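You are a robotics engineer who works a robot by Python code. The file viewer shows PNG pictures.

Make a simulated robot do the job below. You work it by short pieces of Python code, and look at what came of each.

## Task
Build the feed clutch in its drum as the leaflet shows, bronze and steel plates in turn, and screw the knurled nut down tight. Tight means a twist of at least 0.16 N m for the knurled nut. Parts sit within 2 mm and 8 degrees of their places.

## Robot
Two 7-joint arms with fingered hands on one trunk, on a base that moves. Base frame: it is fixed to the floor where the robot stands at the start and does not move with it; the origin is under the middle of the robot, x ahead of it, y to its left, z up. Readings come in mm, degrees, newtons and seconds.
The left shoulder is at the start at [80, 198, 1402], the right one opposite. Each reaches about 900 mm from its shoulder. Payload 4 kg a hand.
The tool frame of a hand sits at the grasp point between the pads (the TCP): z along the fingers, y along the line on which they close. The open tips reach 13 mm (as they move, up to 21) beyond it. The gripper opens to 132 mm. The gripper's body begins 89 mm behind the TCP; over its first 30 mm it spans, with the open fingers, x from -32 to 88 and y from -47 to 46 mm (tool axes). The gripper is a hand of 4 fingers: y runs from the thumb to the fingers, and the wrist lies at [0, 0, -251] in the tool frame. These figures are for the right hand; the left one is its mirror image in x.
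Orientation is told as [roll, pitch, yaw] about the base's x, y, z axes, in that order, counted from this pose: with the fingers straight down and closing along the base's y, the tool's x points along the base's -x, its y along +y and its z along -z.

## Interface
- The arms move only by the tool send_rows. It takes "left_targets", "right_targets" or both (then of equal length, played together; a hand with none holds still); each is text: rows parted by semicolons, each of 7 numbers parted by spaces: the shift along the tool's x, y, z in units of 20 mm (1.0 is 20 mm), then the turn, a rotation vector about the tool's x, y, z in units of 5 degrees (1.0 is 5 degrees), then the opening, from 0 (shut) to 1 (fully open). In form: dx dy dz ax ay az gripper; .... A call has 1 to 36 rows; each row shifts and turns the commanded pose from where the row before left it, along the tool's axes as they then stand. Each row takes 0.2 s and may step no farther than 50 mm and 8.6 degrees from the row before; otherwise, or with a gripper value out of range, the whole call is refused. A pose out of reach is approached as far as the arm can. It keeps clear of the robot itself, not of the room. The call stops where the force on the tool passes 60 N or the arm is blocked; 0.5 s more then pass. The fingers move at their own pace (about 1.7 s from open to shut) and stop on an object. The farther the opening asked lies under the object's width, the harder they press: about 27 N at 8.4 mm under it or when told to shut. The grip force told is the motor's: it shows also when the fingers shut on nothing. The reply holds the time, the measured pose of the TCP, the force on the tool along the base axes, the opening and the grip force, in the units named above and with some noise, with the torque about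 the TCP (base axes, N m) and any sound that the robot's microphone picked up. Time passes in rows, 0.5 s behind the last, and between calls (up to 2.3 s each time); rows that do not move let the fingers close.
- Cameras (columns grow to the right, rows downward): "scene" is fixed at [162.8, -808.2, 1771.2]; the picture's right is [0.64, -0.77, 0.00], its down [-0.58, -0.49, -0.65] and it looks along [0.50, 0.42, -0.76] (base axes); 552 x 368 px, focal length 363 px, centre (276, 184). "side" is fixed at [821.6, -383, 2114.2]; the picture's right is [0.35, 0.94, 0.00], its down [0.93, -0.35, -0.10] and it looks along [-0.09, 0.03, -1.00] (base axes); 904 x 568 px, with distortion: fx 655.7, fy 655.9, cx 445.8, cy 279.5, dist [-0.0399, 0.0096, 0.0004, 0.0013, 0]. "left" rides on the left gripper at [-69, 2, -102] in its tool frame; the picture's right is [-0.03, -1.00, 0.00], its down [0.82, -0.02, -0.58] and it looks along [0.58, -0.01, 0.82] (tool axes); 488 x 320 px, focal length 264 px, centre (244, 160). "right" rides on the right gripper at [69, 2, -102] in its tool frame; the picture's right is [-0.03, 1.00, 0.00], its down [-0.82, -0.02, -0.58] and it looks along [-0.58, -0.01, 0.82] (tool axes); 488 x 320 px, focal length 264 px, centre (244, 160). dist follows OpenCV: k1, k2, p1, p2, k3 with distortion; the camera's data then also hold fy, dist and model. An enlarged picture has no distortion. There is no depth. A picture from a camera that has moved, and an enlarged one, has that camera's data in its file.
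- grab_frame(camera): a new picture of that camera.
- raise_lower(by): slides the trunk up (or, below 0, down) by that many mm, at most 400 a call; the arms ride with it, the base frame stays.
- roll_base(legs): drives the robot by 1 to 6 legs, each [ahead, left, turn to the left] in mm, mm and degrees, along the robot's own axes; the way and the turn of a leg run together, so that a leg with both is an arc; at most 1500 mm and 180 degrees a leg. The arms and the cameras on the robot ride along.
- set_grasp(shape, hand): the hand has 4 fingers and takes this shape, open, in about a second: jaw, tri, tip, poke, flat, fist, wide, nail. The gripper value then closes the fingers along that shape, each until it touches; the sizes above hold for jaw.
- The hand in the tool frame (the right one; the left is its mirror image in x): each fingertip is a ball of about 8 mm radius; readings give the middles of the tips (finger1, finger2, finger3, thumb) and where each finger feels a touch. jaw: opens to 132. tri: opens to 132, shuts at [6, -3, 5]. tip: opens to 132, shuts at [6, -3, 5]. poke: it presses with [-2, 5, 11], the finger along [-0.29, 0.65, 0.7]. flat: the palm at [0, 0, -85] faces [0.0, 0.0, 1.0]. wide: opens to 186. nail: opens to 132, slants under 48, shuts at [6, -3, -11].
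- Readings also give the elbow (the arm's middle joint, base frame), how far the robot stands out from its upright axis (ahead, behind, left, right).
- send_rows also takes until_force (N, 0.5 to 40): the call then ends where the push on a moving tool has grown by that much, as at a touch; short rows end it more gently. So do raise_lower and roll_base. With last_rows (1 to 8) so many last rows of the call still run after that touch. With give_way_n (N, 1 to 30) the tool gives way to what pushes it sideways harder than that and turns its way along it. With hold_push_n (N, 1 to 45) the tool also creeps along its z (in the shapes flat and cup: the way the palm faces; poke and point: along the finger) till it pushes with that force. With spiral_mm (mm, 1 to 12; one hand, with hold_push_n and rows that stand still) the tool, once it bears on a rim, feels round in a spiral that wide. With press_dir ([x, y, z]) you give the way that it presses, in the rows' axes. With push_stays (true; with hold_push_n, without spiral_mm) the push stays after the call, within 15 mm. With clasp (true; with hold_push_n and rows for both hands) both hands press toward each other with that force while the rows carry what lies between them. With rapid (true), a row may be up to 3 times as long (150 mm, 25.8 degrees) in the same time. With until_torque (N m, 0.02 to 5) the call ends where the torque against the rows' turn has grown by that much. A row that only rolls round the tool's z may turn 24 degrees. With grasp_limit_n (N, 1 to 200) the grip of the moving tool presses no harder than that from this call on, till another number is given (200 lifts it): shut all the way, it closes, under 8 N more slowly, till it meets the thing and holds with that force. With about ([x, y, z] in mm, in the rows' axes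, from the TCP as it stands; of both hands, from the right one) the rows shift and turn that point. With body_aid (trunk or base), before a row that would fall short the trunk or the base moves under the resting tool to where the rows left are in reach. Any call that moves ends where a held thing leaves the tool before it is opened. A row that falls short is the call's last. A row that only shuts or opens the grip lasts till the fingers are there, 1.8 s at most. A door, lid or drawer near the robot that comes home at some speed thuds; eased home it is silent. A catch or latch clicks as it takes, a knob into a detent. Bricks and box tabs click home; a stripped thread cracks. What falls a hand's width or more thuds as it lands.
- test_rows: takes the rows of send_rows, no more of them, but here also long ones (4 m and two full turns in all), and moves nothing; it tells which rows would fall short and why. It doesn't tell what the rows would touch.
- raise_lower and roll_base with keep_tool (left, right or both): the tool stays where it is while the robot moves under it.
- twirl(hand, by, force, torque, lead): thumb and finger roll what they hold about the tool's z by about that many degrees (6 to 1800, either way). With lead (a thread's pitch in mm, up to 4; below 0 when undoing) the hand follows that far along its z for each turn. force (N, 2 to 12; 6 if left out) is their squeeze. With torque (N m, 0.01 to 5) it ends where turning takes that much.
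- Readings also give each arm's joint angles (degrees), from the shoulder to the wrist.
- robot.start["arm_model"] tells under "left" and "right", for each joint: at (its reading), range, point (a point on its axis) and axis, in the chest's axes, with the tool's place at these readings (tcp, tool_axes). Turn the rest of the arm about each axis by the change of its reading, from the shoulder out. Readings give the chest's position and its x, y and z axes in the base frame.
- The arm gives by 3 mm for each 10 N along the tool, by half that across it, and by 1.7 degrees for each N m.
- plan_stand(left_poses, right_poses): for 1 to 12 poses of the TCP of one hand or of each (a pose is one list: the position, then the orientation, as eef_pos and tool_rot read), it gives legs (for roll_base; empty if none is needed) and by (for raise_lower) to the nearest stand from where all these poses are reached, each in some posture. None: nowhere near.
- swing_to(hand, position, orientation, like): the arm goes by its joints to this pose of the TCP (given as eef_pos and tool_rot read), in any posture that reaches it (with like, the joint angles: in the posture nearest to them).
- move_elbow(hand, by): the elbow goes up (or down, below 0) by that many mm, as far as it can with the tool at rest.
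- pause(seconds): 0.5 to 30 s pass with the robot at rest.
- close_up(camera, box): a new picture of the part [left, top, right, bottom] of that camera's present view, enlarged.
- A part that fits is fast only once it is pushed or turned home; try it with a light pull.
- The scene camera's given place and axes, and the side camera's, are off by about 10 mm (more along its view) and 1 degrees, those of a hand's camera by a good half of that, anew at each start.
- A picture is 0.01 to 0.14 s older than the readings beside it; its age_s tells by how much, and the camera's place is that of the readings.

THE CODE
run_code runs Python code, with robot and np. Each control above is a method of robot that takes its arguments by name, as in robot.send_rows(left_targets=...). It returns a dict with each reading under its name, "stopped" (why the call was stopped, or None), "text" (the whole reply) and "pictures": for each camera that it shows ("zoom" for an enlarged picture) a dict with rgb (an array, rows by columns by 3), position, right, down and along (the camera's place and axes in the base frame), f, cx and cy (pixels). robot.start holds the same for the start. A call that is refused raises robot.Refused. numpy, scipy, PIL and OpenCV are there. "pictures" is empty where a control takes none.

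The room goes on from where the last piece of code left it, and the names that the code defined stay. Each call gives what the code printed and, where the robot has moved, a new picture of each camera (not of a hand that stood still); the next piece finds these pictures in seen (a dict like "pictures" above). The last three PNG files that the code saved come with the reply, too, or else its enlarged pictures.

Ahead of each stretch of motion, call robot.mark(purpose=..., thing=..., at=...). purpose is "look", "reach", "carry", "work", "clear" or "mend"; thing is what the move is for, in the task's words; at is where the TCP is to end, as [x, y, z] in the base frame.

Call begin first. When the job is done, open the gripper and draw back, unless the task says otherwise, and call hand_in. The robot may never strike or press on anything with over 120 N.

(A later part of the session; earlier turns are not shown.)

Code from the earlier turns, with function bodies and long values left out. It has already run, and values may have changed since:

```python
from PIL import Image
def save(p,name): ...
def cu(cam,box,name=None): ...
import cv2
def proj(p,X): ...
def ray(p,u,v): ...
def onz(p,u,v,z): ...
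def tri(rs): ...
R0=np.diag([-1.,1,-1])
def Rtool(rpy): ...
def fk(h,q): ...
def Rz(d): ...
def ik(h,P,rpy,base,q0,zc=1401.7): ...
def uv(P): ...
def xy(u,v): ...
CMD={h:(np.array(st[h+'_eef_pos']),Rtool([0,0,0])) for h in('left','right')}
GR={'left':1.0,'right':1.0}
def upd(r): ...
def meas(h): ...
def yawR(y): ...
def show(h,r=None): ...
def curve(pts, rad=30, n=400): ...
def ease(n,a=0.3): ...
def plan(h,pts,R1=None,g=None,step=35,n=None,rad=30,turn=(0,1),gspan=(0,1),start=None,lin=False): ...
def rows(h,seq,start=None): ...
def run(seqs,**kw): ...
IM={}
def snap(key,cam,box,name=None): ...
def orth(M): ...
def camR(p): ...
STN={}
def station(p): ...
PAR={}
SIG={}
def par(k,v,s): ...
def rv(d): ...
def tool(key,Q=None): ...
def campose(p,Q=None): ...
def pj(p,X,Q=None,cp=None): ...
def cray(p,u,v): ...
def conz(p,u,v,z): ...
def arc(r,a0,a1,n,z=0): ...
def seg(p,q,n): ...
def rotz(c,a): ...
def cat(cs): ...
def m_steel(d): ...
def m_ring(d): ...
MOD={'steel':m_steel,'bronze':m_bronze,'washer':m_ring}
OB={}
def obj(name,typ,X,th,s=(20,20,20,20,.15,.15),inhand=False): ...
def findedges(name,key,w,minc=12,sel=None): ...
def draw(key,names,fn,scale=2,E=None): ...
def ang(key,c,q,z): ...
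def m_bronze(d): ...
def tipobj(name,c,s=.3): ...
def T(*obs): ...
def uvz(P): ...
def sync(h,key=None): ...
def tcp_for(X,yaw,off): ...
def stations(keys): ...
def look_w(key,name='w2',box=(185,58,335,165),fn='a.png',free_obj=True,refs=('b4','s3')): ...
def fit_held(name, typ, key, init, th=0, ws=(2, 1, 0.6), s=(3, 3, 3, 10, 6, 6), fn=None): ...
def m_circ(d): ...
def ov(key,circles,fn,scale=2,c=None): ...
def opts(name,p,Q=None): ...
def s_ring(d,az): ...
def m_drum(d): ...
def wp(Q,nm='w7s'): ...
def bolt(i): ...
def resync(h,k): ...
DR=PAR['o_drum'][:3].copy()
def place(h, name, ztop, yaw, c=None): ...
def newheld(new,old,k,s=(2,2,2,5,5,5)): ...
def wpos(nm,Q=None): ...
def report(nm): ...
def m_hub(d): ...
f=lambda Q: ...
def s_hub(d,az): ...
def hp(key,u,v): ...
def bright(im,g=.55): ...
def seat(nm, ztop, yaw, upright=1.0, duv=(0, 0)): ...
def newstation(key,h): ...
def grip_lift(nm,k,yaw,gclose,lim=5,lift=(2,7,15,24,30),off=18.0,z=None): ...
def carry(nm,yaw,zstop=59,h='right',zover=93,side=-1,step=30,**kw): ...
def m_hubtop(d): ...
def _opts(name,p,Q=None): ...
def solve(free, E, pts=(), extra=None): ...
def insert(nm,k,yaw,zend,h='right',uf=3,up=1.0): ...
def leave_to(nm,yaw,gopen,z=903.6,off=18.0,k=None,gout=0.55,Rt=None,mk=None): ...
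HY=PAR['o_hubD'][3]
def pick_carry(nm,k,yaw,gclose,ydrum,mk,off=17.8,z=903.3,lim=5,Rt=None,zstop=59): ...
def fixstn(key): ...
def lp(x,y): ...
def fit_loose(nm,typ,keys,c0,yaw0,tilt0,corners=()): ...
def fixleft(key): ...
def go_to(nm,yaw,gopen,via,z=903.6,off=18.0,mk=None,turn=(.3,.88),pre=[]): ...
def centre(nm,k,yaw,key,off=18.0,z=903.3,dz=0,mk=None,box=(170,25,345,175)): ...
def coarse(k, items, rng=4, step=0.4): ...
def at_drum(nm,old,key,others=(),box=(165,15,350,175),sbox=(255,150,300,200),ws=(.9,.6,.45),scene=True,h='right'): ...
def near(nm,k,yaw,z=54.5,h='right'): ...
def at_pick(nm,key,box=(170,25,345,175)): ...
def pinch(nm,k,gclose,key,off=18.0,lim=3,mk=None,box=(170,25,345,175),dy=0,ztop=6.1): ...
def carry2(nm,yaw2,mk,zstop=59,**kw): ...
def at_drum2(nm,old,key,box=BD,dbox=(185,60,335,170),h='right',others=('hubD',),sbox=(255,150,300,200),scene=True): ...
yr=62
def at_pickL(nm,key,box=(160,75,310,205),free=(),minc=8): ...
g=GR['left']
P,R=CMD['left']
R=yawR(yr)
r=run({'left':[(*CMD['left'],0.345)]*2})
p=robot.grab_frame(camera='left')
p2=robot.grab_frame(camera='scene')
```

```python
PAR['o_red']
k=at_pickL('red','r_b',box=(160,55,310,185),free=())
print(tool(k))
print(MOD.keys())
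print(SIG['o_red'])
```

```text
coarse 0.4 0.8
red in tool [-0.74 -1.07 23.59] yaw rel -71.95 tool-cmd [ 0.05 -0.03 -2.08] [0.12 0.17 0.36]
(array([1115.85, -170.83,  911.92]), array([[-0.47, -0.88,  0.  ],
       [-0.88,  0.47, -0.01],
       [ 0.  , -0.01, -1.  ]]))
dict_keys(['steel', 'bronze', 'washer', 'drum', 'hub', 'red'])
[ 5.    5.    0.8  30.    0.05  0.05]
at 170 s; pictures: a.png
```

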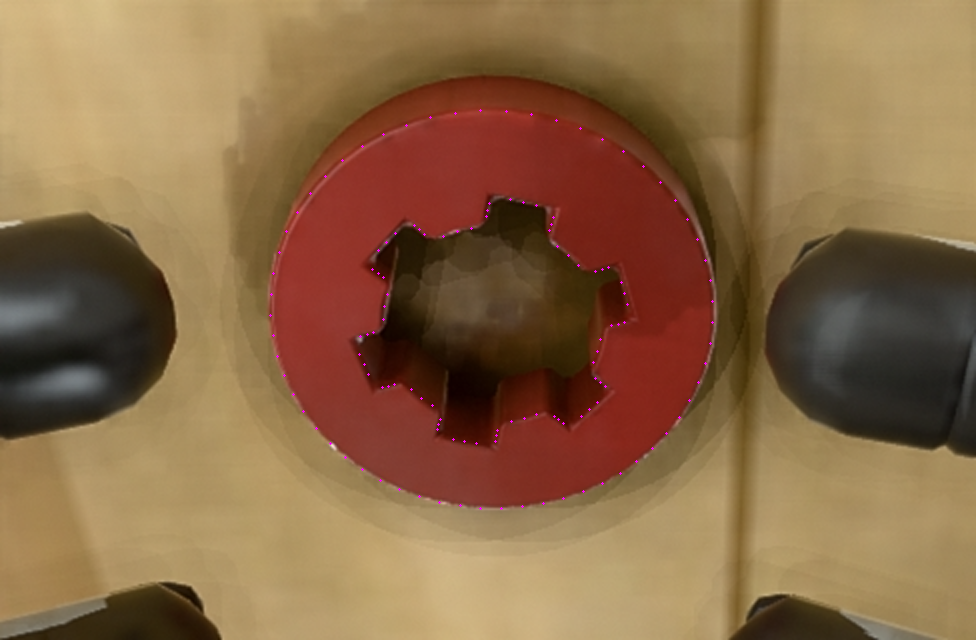

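```python
E=[findedges('red','r_b',.8,8)];solve(['o_red',k],E)
E=[findedges('red','r_b',.5,8)];solve(['o_red',k],E)
print(PAR['o_red'],tool(k)[0])
resync('left',k)
Xr=PAR['o_red'][:3].copy()
R=yawR(62)
robot.mark(purpose='reach',thing='red pressure plate',at=[Xr[0],Xr[1],879])
sq=[(np.array([Xr[0],Xr[1],z]),R,0.345) for z in (906,897,890,886,883,881,879.5,878,876.5,875)]
r=run({'left':sq},until_force=2.5)
snap('r_c','left',(120,40,360,240),'a.png')
```

```text
[1117.19 -171.92  888.24   -9.24    0.     -0.  ] [1115.86 -171.95  911.84]
left t 173.4 stop stopped in row 10 (left hand): the force on the tool changed by as much as was asked; the commanded pose now lies on the row's line, as far along as the tool got pos [1115.6, -170.8, 877.1] rot [0.0, -0.5, 62.1] F [-0.4, 0.4, 0.6] M [0.01, 0.03, 0.0] w 47.7 g 0.0
   tips [[-17.8, 31.7, -10.7], [18.1, 31.1, -10.4], [17.5, -30.6, -11.9], [-18.8, -30.4, -10.8]] q [2.1, 46.4, 1.0, 34.3, 149.7, 98.0, -37.3] {'left_touch': [None, [22.7, 27.3, -2.5], None, None]}
   err [-1.6  1.1  2.1]
at 173 s; pictures: scene, left, side, a.png
```

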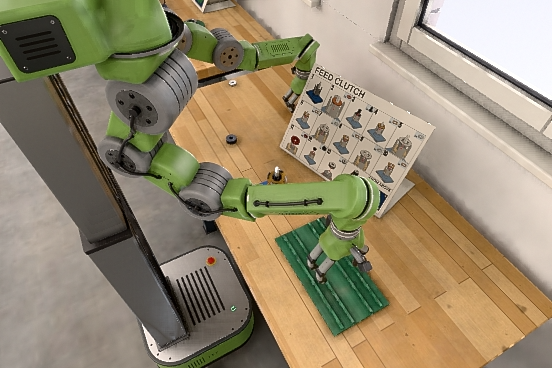

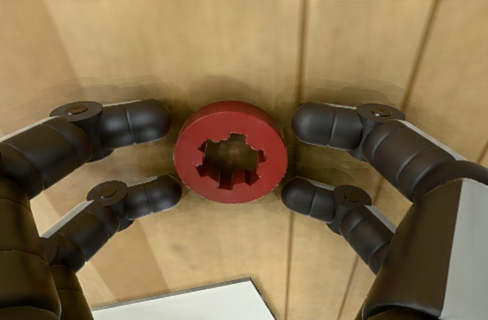

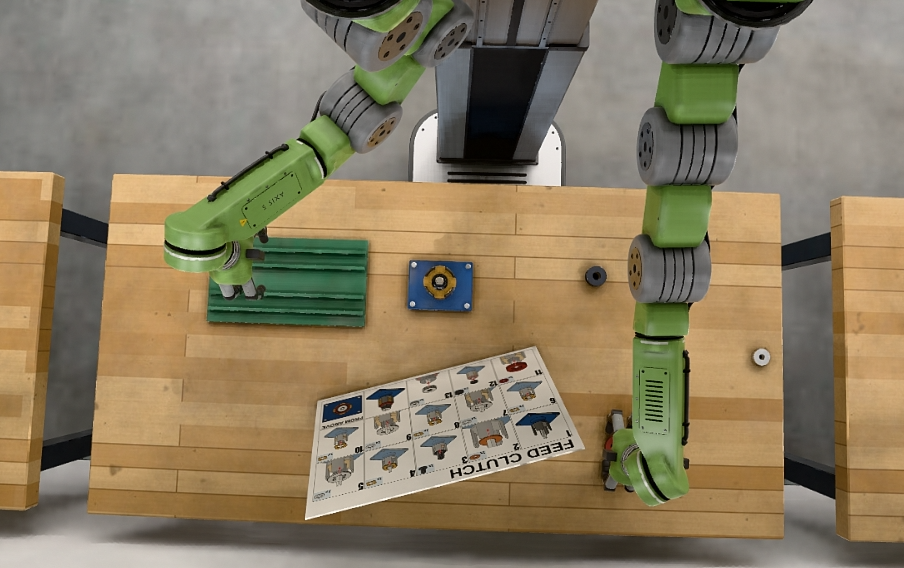

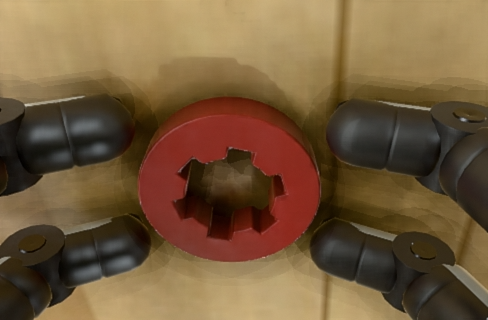

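```python
k=at_pickL('red','r_d',box=(160,90,310,215))
print(tool(k))
```

```text
coarse 2.0 -0.8
red in tool [  0.24   0.2  -11.7 ] yaw rel -71.37 tool-cmd [ 1.93 -0.92 -0.56] [0.13 0.17 0.28]
(array([1117.53, -171.72,  876.54]), array([[-0.47, -0.88,  0.  ],
       [-0.88,  0.47,  0.01],
       [-0.01, -0.  , -1.  ]]))
at 173 s; pictures: a.png
```

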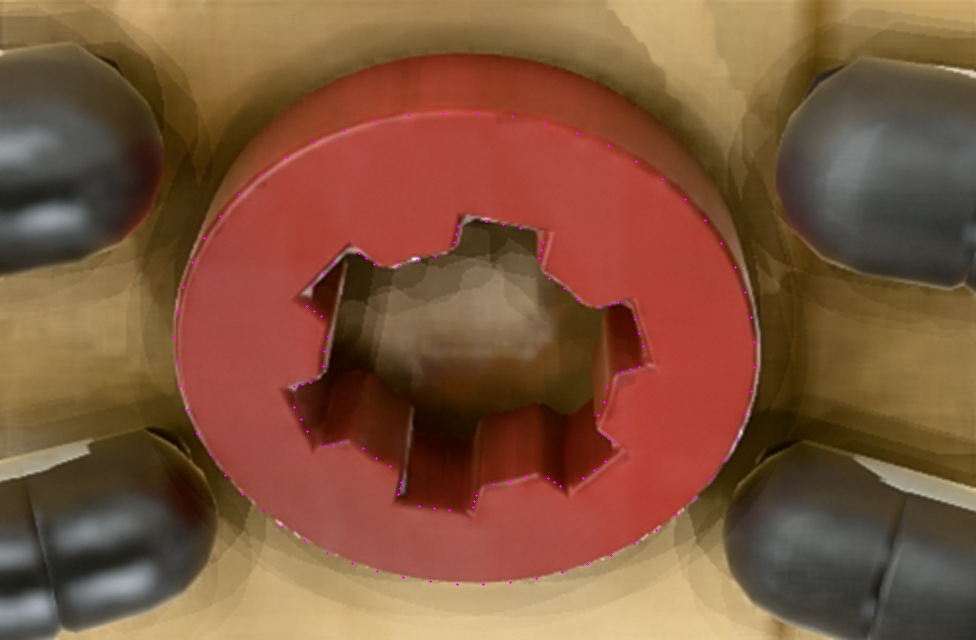

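```python
resync('left',k)
P,R=CMD['left']
robot.mark(purpose='reach',thing='red pressure plate',at=list(P))
r=run({'left':[(P,R,0.345),(P,R,0.345),(P,R,0.0),(P,R,0.0),(P,R,0.0),(P,R,0.0)]},hold_push_n=3,grasp_limit_n=6)
print(r['text'])
snap('r_e','left',(120,70,360,230),'a.png')
```

```text
left t 175.3 stop None pos [1116.9, -171.8, 876.4] rot [-0.1, -0.5, 62.1] F [-0.7, 0.4, 1.9] M [-0.01, -0.04, 0.04] w 32.9 g 6.3
   tips [[-18.4, 22.9, -11.3], [17.7, 22.9, -11.7], [18.4, -23.6, -10.9], [-18.8, -25.3, -11.3]] q [2.1, 47.0, 0.5, 33.8, 150.0, 97.3, -37.0] {'left_touch': [[-14.2, 17.9, -6.7], [13.7, 19.0, -6.9], [15.0, -19.2, -5.6], [-14.0, -20.2, -7.1]]}
   err [-0.6 -0.1 -0.1]
t: 175.3
left_eef_pos: [1116.9, -171.8, 876.4]
left_tool_rot: [-0.1, -0.5, 62.1]
left_contact_force: [-0.7, 0.4, 1.9]
left_mean force: [-0.44, 0.46, 2.22]
left_moment: [-0.01, -0.04, 0.04]
left_gripper_width: 32.9
left_grasp_force: 6.3
left_shape: nail
left_fingertips: [[-18.4, 22.9, -11.3], [17.7, 22.9, -11.7], [18.4, -23.6, -10.9], [-18.8, -25.3, -11.3]]
left_touch: [[-14.2, 17.9, -6.7], [13.7, 19.0, -6.9], [15.0, -19.2, -5.6], [-14.0, -20.2, -7.1]]
left_joint angles: [2.1, 47.0, 0.5, 33.8, 150.0, 97.3, -37.0]
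left_elbow: [839.1, -70.2, 1209.0]
right_eef_pos: [576.1, -664.1, 994.8]
right_tool_rot: [-0.1, 0.1, 67.3]
right_contact_force: [0.7, -0.5, 0.4]
right_mean force: [0.12, -0.19, 0.1]
right_moment: [0.04, -0.04, -0.02]
right_gripper_width: 72.4
right_grasp_force: 0.1
right_shape: tip
right_fingertips: [[17.8, 43.1, 4.9], [-18.1, 44.4, 4.7], [-18.2, -43.4, 5.7], [18.1, -43.2, 5.1]]
right_joint angles: [44.0, -30.0, 71.9, 70.1, 121.6, 145.9, -102.3]
right_elbow: [453.7, -389.9, 1166.4]
left joints allow a turn about the tool's z of: [140.0, -210.0]
trunk travel left (down, up): [-822.0, 18.0]
robot x, y, heading: [434.1, -127.4, -22.5]
stands out: [725.0, 275.0, 313.0, 537.0]
chest position: [437.7, -127.9, 1412.1]
chest axes: [[0.9241, -0.3822, -0.0019], [0.3822, 0.9241, 0.0005], [0.0016, -0.0012, 1.0]]
at 175 s; pictures: scene, left, side, a.png
```

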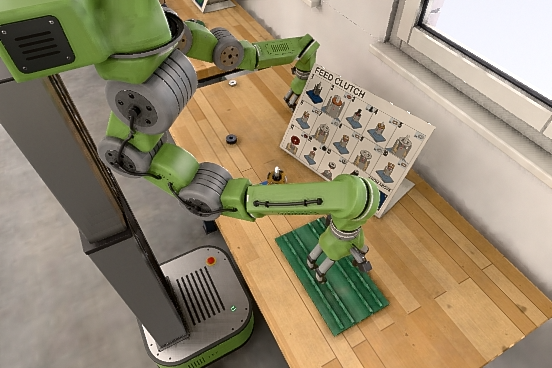

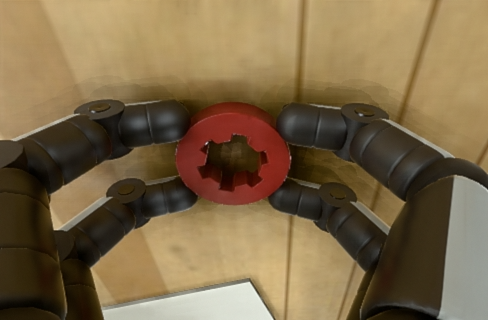

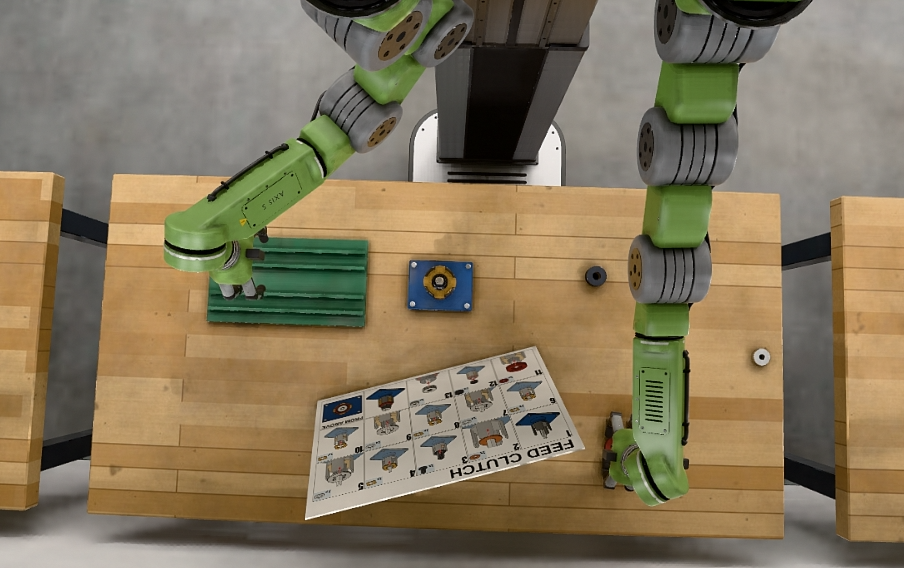

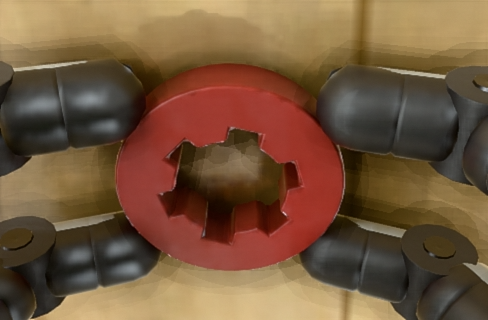

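```python
P,R=CMD['left'];P=P.copy()
robot.mark(purpose='carry',thing='red pressure plate',at=list(P+[0,0,24]))
r=run({'left':[(P+[0,0,z],R,0.0) for z in (3,8,16,24)]})
snap('r_f','left',(160,90,310,215),'a.png')
campose(IM['r_f'])
print(OB['redh'], PAR['o_redh'])
```

```text
left t 176.6 stop None pos [1118.4, -171.5, 899.8] rot [0.0, -0.5, 62.1] F [-0.4, -0.8, -1.1] M [-0.01, 0.01, -0.01] w 32.4 g 5.9
   tips [[-18.4, 22.9, -11.3], [17.7, 22.9, -11.7], [18.1, -24.5, -11.1], [-19.3, -25.0, -11.0]] q [2.1, 42.8, 5.6, 38.6, 146.5, 105.1, -40.5] {'left_touch': [[-14.0, 18.1, -6.8], [13.3, 17.3, -6.8], [14.3, -19.9, -6.1], [-13.4, -20.0, -6.5]]}
   err [ 0.9  0.2 -0.7]
{'t': 'red', 'in': True} [ -0.26  -0.37  -7.58 -70.19  -0.15  -0.39]
at 177 s; pictures: scene, left, side, a.png
```

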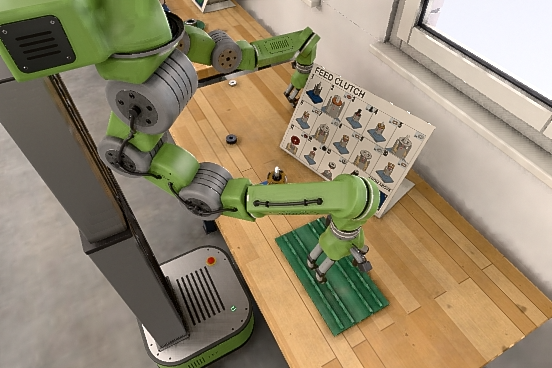

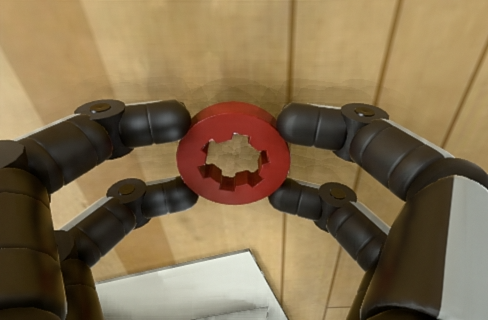

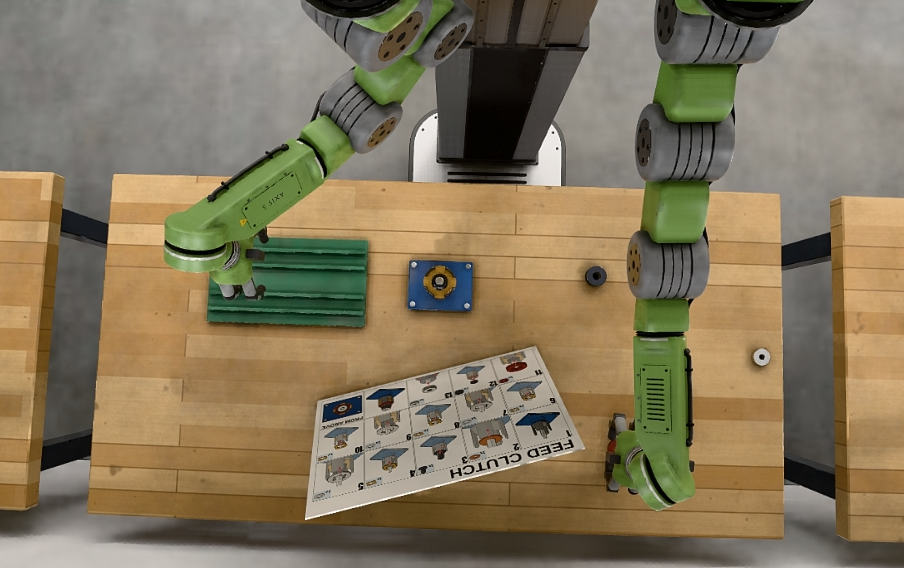

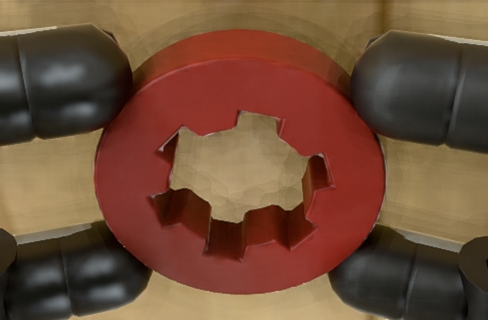

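```python
a=fit_held('rh0','red','r_e',(0,-0.9,-11.7),th=-71.3,ws=(1.5,1,.6,.5))
b=fit_held('rh1','red','r_f',(0,-0.9,-11.7),th=-71.3,ws=(1.5,1,.6,.5),fn='a.png')
print(HY, PAR['o_hubD'], PAR['o_drum'], DR)
Ph,Rh=seat('rh1',95,HY-60,upright=0)
M=Rh@R0;print(Ph,np.degrees(np.arctan2(M[1,0],M[0,0])))
print(uvz(CMD['left'][0]),uvz(DR))
pts=[np.r_[xy(266,1020),930],np.r_[xy(230,800),1000],np.r_[xy(0,uvz(DR)[1]-10),Ph[2]+3],Ph]
sq=plan('left',pts,Rh,step=42,rad=90)
print(len(sq))
print(robot.test_rows(left_targets=rows('left',sq))['text'])
for s in sq: print(np.round(uvz(s[0]),0))
```

```text
rh0 in tool [ -0.17  -0.74 -13.29] yaw -71.81 tilt [-0.2 -0.6] +- [0.3  0.09 0.41 0.51 0.59 0.58] n 128
rh1 in tool [  0.19  -0.99 -12.57] yaw -72.46 tilt [0.5 0. ] +- [0.27 0.08 0.38 0.48 0.57 0.59] n 124
67.15443724182646 [ 721.54 -368.64  972.37   67.15    0.2    -0.1 ] [ 721.7  -368.55  923.78  -22.83    0.      0.01] [ 721.7  -368.55  923.78]
[ 720.76 -368.19 1006.2 ] 79.61251096518956
[ 265.2 1099.1  900.5] [-67.1 807.6 923.8]
19
every row is in reach
left fingertips at the last pose, as now bent (base frame): [[701.0, -344.0, 1018.0], [694.0, -380.0, 1019.0], [741.0, -389.0, 1018.0], [748.0, -352.0, 1018.0]]
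[ 265. 1093.  903.]
[ 265. 1079.  908.]
[ 265. 1059.  915.]
[ 264. 1032.  925.]
[261. 998. 936.]
[256. 959. 949.]
[250. 920. 962.]
[243. 881. 974.]
[230. 844. 986.]
[202. 815. 996.]
[ 164.  801. 1002.]
[ 123.  799. 1004.]
[  81.  798. 1006.]
[  40.  799. 1007.]
[   4.  800. 1008.]
[ -25.  802. 1008.]
[ -46.  804. 1007.]
[ -60.  806. 1006.]
[ -67.  807. 1006.]
at 177 s; pictures: scene, side, a.png
```

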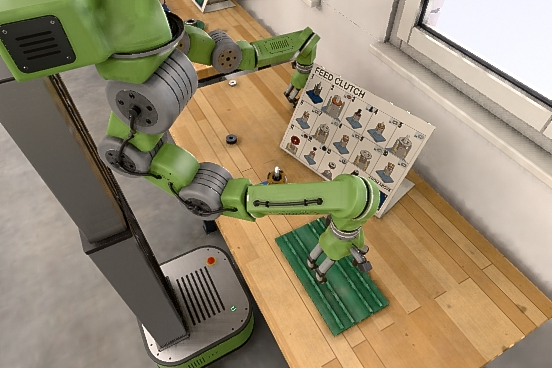

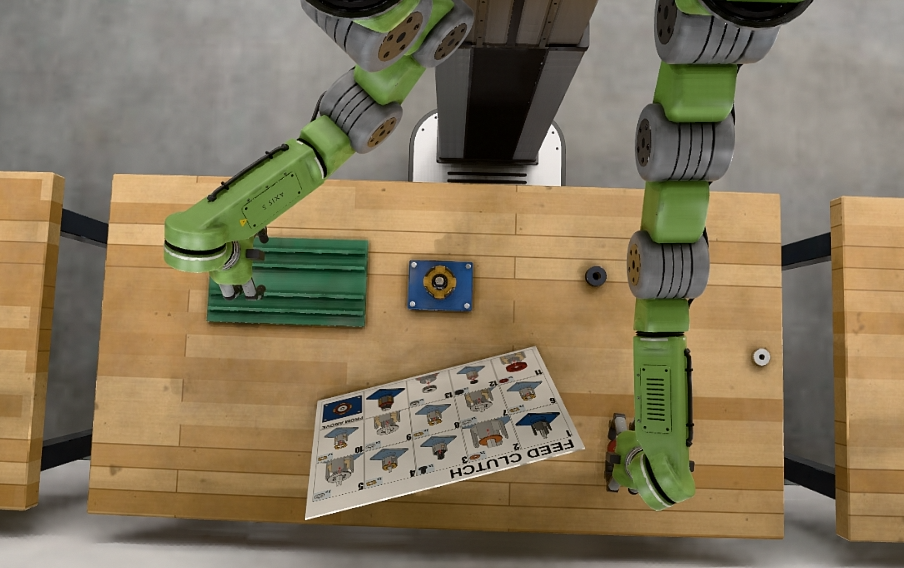

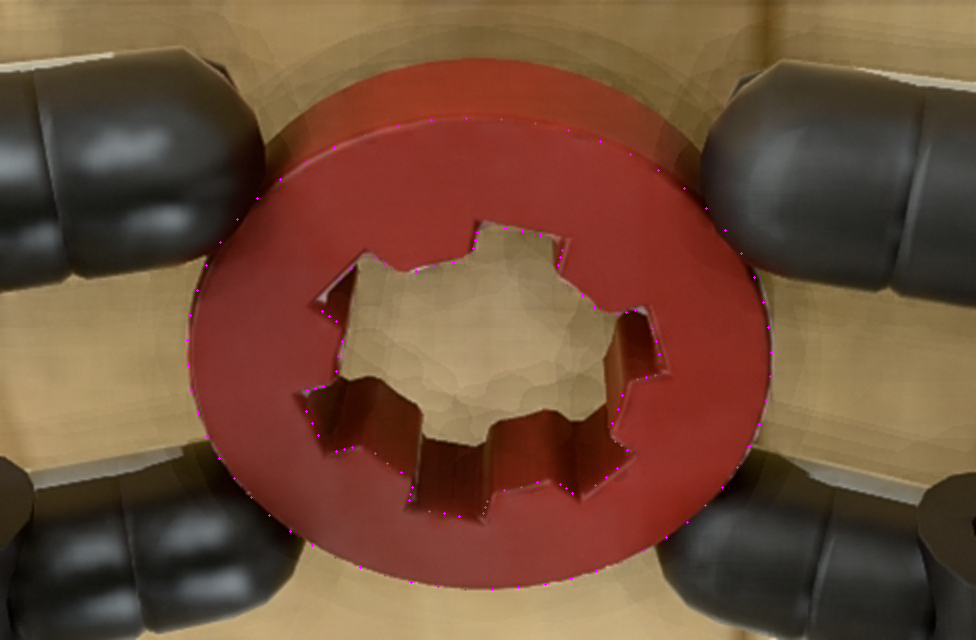

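```python
Ph,Rh=seat('rh1',96,HY-60,upright=0)
pts=[np.r_[xy(266,1020),935],np.r_[xy(230,800),1000],np.r_[xy(0,uvz(DR)[1]-5),Ph[2]+6],Ph]
sq=plan('left',pts,Rh,step=42,rad=90,turn=(0.1,0.85))
robot.mark(purpose='carry',thing='red pressure plate',at=list(Ph))
r=run({'left':sq})
snap('r_g','left',(140,80,330,240),'a.png')
```

```text
left t 181.0 stop None pos [719.8, -366.5, 1008.5] rot [0.1, 0.3, 79.2] F [-0.8, 0.1, -1.4] M [0.02, 0.01, 0.02] w 31.8 g 5.8
   tips [[-18.4, 22.9, -11.3], [18.3, 23.2, -10.8], [17.8, -24.3, -10.9], [-19.7, -24.7, -12.4]] q [-48.3, -7.0, 52.6, 72.6, 106.5, 163.3, -13.5] {'left_touch': [[-14.9, 18.3, -6.0], [13.7, 16.4, -8.1], [13.4, -20.7, -5.6], [-14.0, -20.4, -6.5]]}
   err [-1.   1.7  1.3]
at 181 s; pictures: scene, left, side, a.png
```

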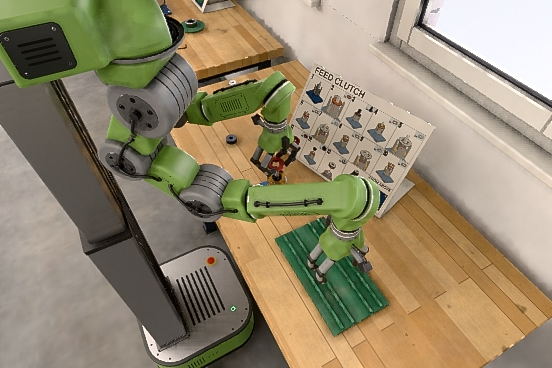

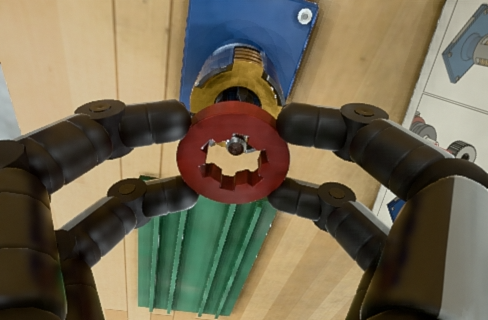

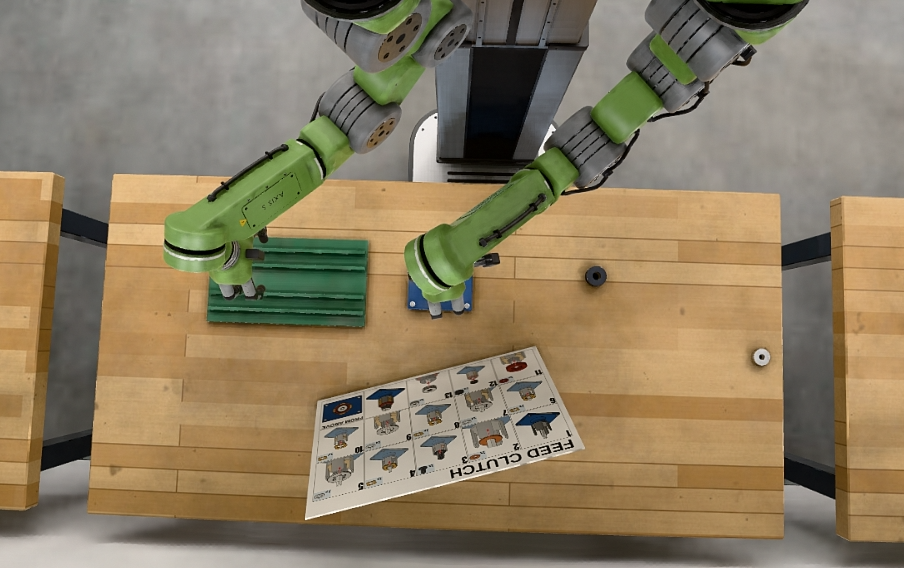

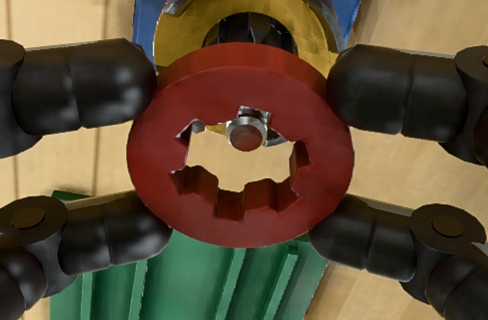

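```python
k=at_drum2('rh2','rh1','r_h',box=(160,85,310,215),dbox=(160,0,330,115),h='left',others=('hubD',),scene=False)
```

```text
coarse -0.0 3.6
rh2 in tool [  0.36  -0.8  -12.13] vs drum u,v,z [ 3.32 -1.53 95.35] yaw vs drum 30.36 tilt u,v [-0.9 -0.1]
tool-cmd [ 0.06  3.73 -0.21] +- [0.08 0.17 0.33] [0.28 0.08 0.38 0.5  0.58 0.57]
at 181 s; pictures: a.png
```

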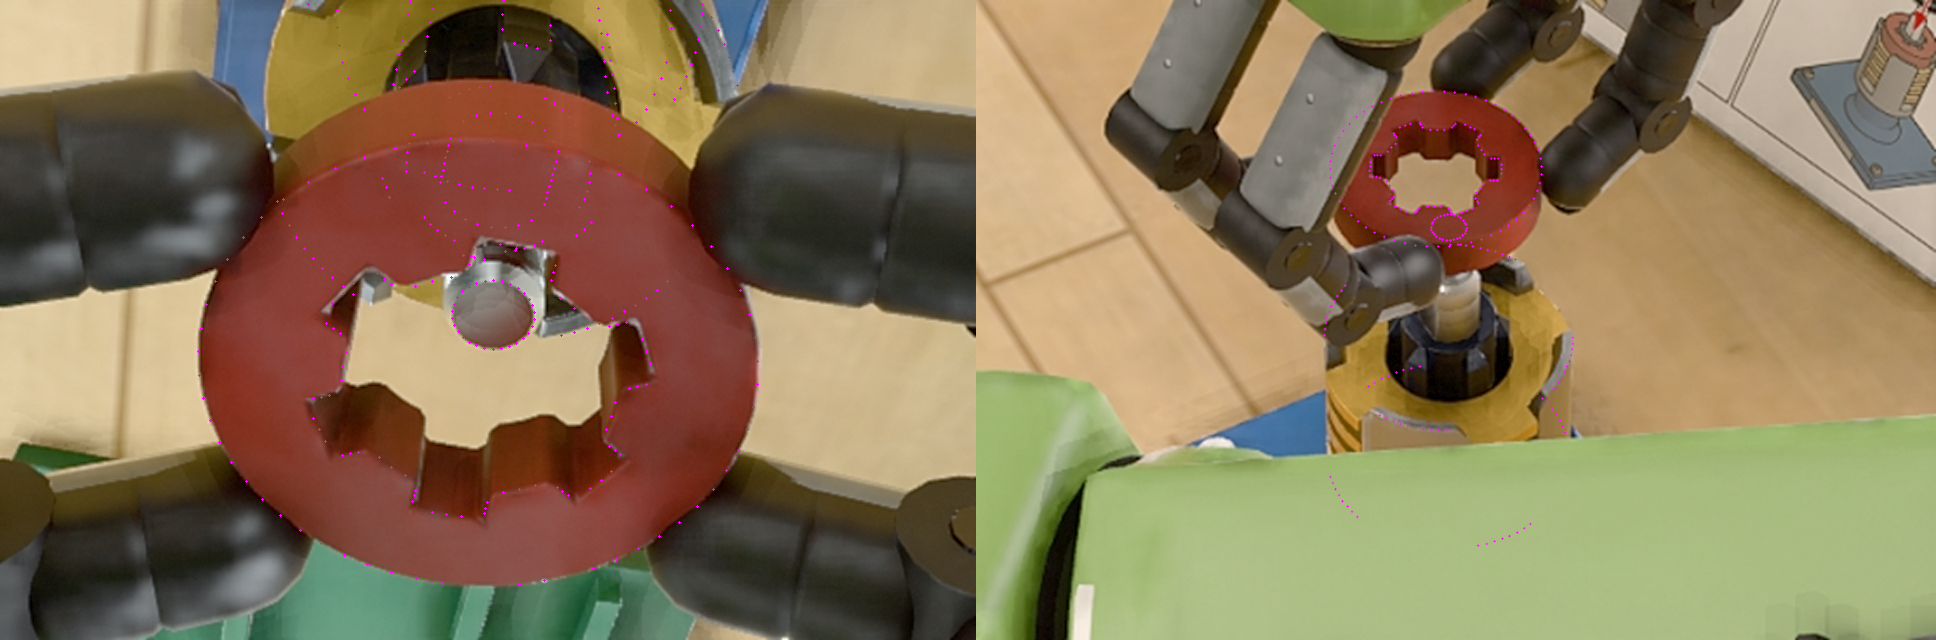

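```python
resync('left',k)
P,R=seat('rh2',61.5,HY-60,upright=0.5)
P1,_=seat('rh2',86,HY-60,upright=0.5)
robot.mark(purpose='carry',thing='red pressure plate',at=list(P))
r=run({'left':plan('left',[P1,P],R,n=5,rad=5,turn=(0,.5))})
k=at_drum2('rh3','rh2','r_i',box=(160,85,310,215),dbox=(150,10,330,130),h='left',others=('hubD',),scene=True)
```

```text
left t 182.3 stop None pos [719.8, -371.0, 973.3] rot [0.3, 0.6, 79.3] F [0.0, 0.1, -1.1] M [-0.02, 0.03, 0.0] w 31.8 g 6.0
   tips [[-18.4, 22.9, -11.3], [18.3, 23.2, -10.8], [17.8, -24.3, -10.9], [-19.7, -24.7, -12.4]] q [-48.2, -4.1, 43.2, 75.1, 118.6, 150.3, -1.9] {'left_touch': [[-14.4, 17.7, -6.5], [13.7, 16.6, -8.3], [13.9, -20.0, -6.0], [-13.4, -20.2, -7.3]]}
   err [-1.1 -2.8  0.1]
coarse 0.8 -0.8
rh3 in tool [  0.18  -0.87 -12.31] vs drum u,v,z [-0.37  0.99 61.11] yaw vs drum 30.29 tilt u,v [-0.6  0.6]
tool-cmd [ 0.63 -0.89 -0.57] +- [0.07 0.11 0.18] [0.14 0.07 0.19 0.39 0.42 0.41]
at 182 s; pictures: scene, left, side, a.png
```

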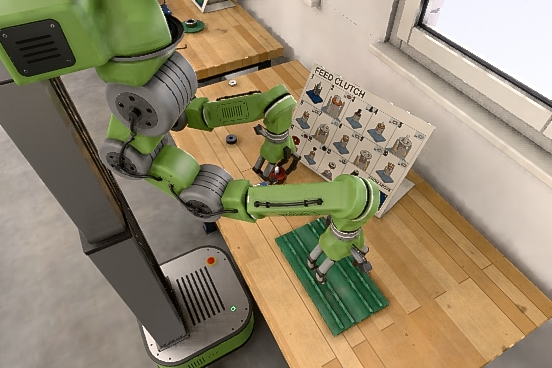

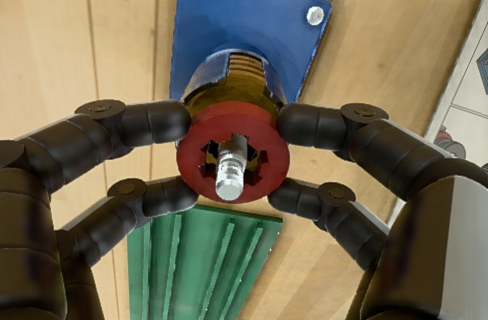

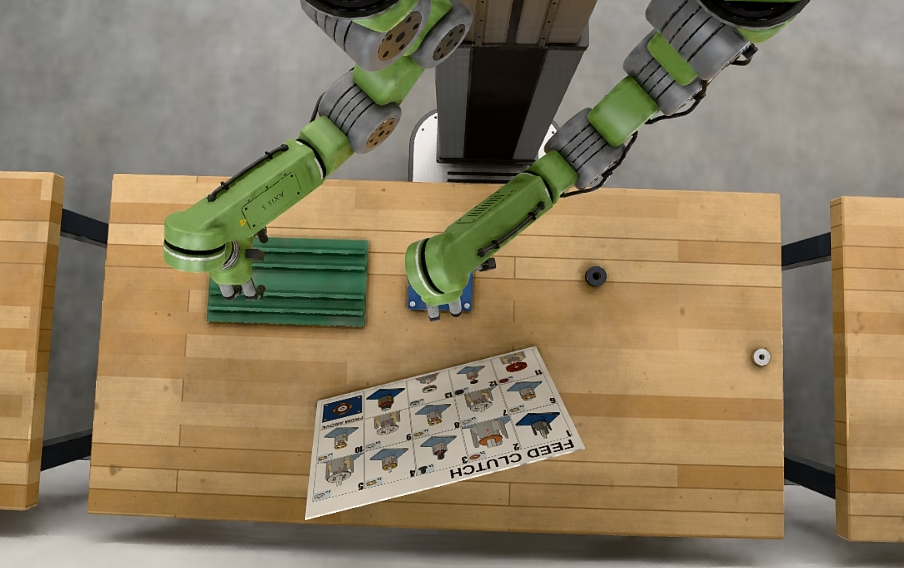

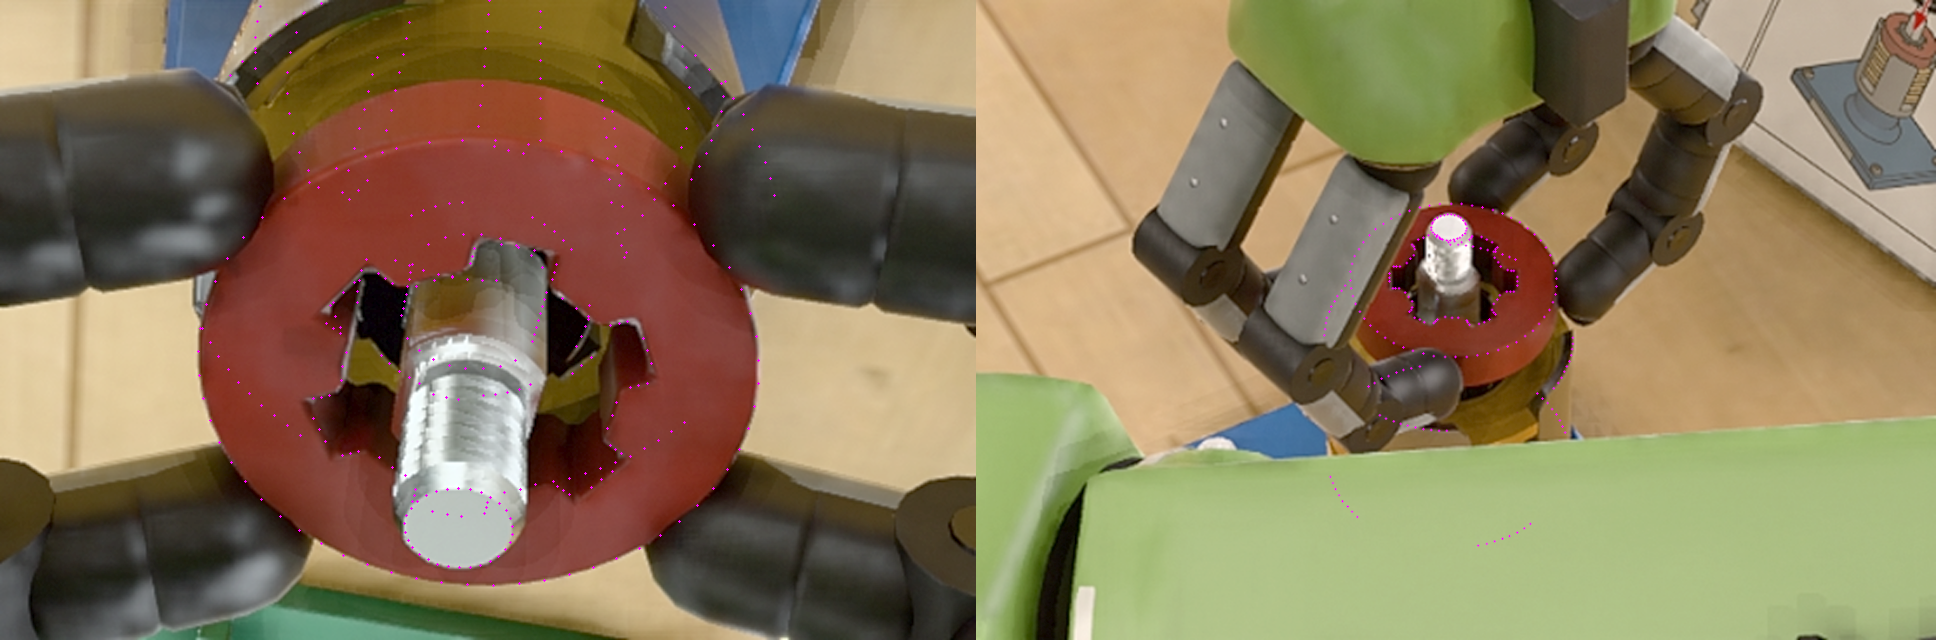

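```python
resync('left',k)
sq=[(*seat('rh3',z,HY-60,upright=u),0.0) for z,u in ((60.3,.5),(59,.7),(57,.7),(55,.7),(53.2,.7),(52.3,.7))]
robot.mark(purpose='carry',thing='red pressure plate',at=list(sq[-1][0]))
r=run({'left':sq},until_force=3)
k=at_drum2('rh4','rh3','r_j',box=(160,85,310,215),dbox=(150,10,330,130),h='left',others=(),scene=True)
```

```text
left t 183.7 stop stopped in row 4 (left hand): the force on the tool changed by as much as was asked; the commanded pose now lies on the row's line, as far along as the tool got pos [720.8, -370.6, 972.4] rot [0.0, 0.9, 78.8] F [-0.2, 0.6, -0.3] M [0.0, 0.02, 0.0] w 31.6 g 5.6
   tips [[-18.4, 22.9, -11.3], [18.3, 23.2, -10.8], [17.8, -24.3, -10.9], [-19.7, -24.7, -12.4]] q [-48.3, -4.4, 42.6, 76.0, 119.1, 149.4, -1.6] {'left_touch': [[-13.4, 17.8, -5.6], [14.3, 18.5, -7.7], [14.1, -18.4, -5.5], [-13.9, -19.4, -7.2]]}
   err [-0.1 -2.2  8.6]
coarse 2.4 3.6
rh4 in tool [  0.34  -0.59 -12.62] vs drum u,v,z [ 2.01  1.33 61.67] yaw vs drum 29.99 tilt u,v [-1.8 -0.7]
tool-cmd [2.35 3.67 0.42] +- [0.11 0.15 0.26] [0.17 0.08 0.24 0.47 0.51 0.46]
at 184 s; pictures: scene, side, a.png
```

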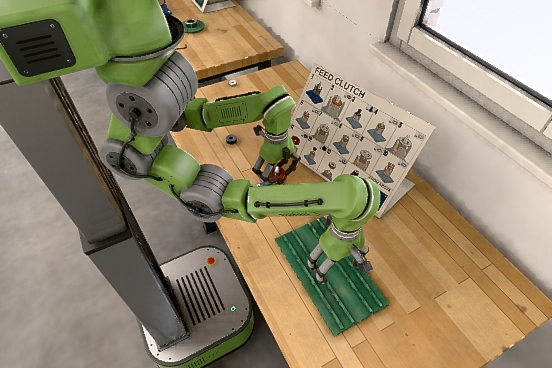

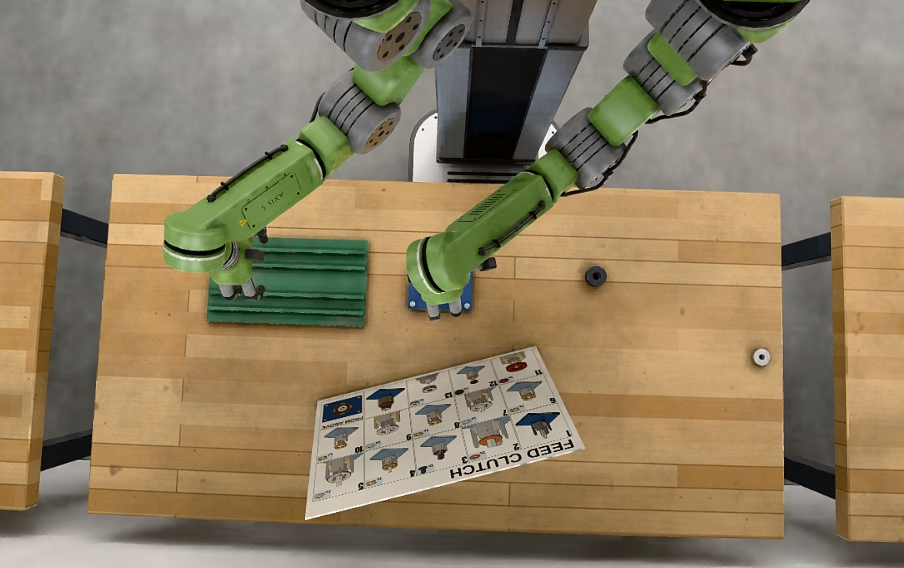

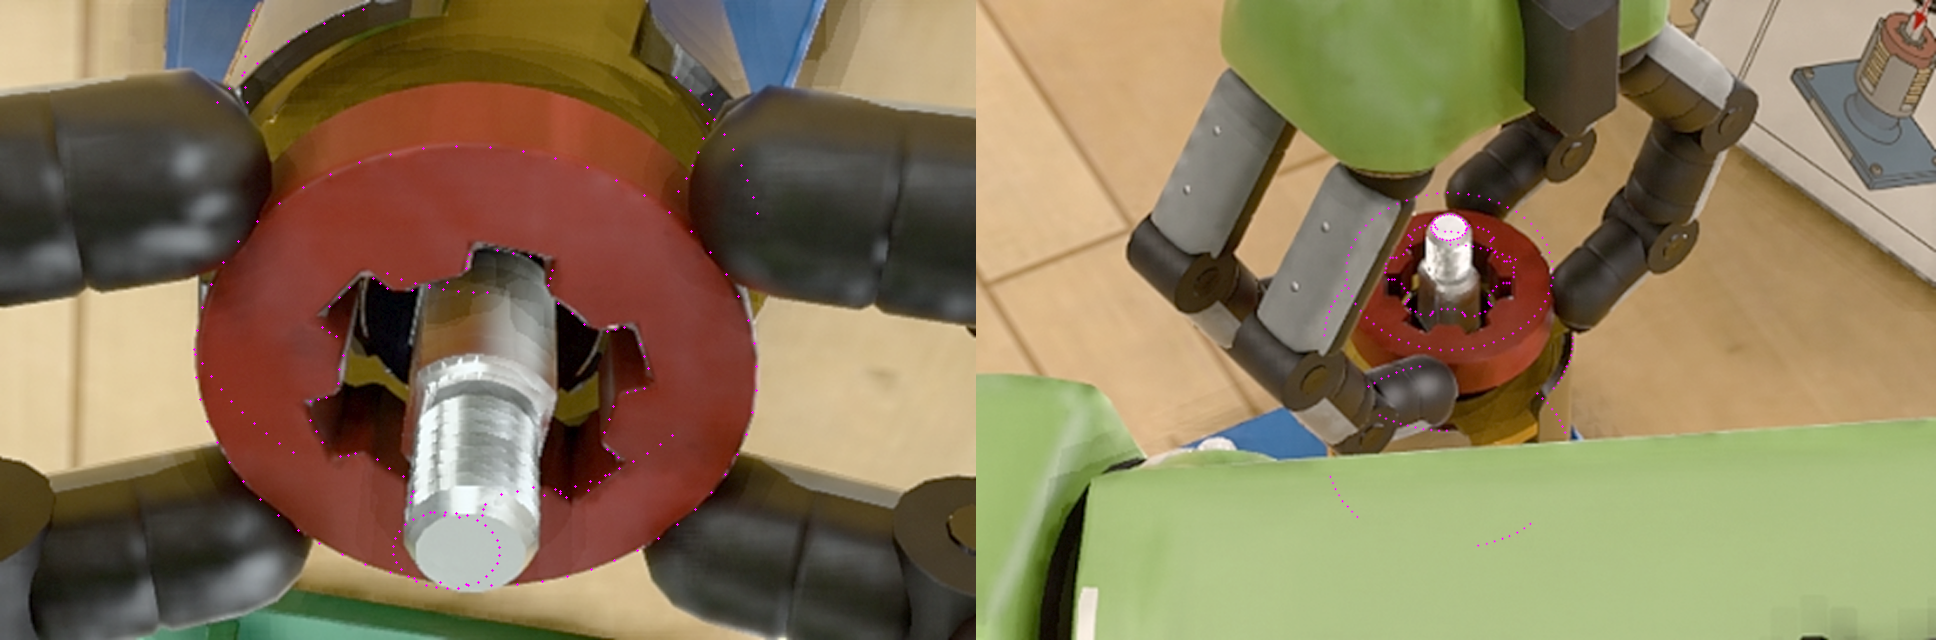

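```python
def refit(nm,key,k,P0,others=(),scene=True,ws=(1.2,.9,.6,.45)):
    PAR[k][:3]=np.array(P0)-STN[k][0]
    for w in ws:
        E=[findedges(nm,key,min(w,.6)),findedges('drum',key,w,8),findedges('drum',key+'d',w,8)]+[findedges(o,key,w*.8,6) for o in others]
        if scene: E.append(findedges(nm,key+'s',w*.8))
        C=solve([k,'o_'+nm],E)
    report(nm);print('tool',tool(k)[0],'+-',C[k][:3],C['o_'+nm])
    Image.fromarray(bright(np.hstack([draw(key,[nm,'drum',*others],None),cv2.resize(draw(key+'s',[nm,'drum'],None),(960,640))]),.7)).save('a.png')
P0=seat('rh3',59.3,HY-60,upright=.7)[0]
refit('rh4','r_j',k,P0)
```

```text
rh4 in tool [  0.38  -0.61 -12.56] vs drum u,v,z [-0.27 -0.16 59.42] yaw vs drum 30.12 tilt u,v [-1.4 -0.5]
tool [ 720.9  -368.44  970.64] +- [0.08 0.12 0.19] [0.14 0.07 0.2  0.4  0.42 0.4 ]
at 184 s; pictures: a.png
```

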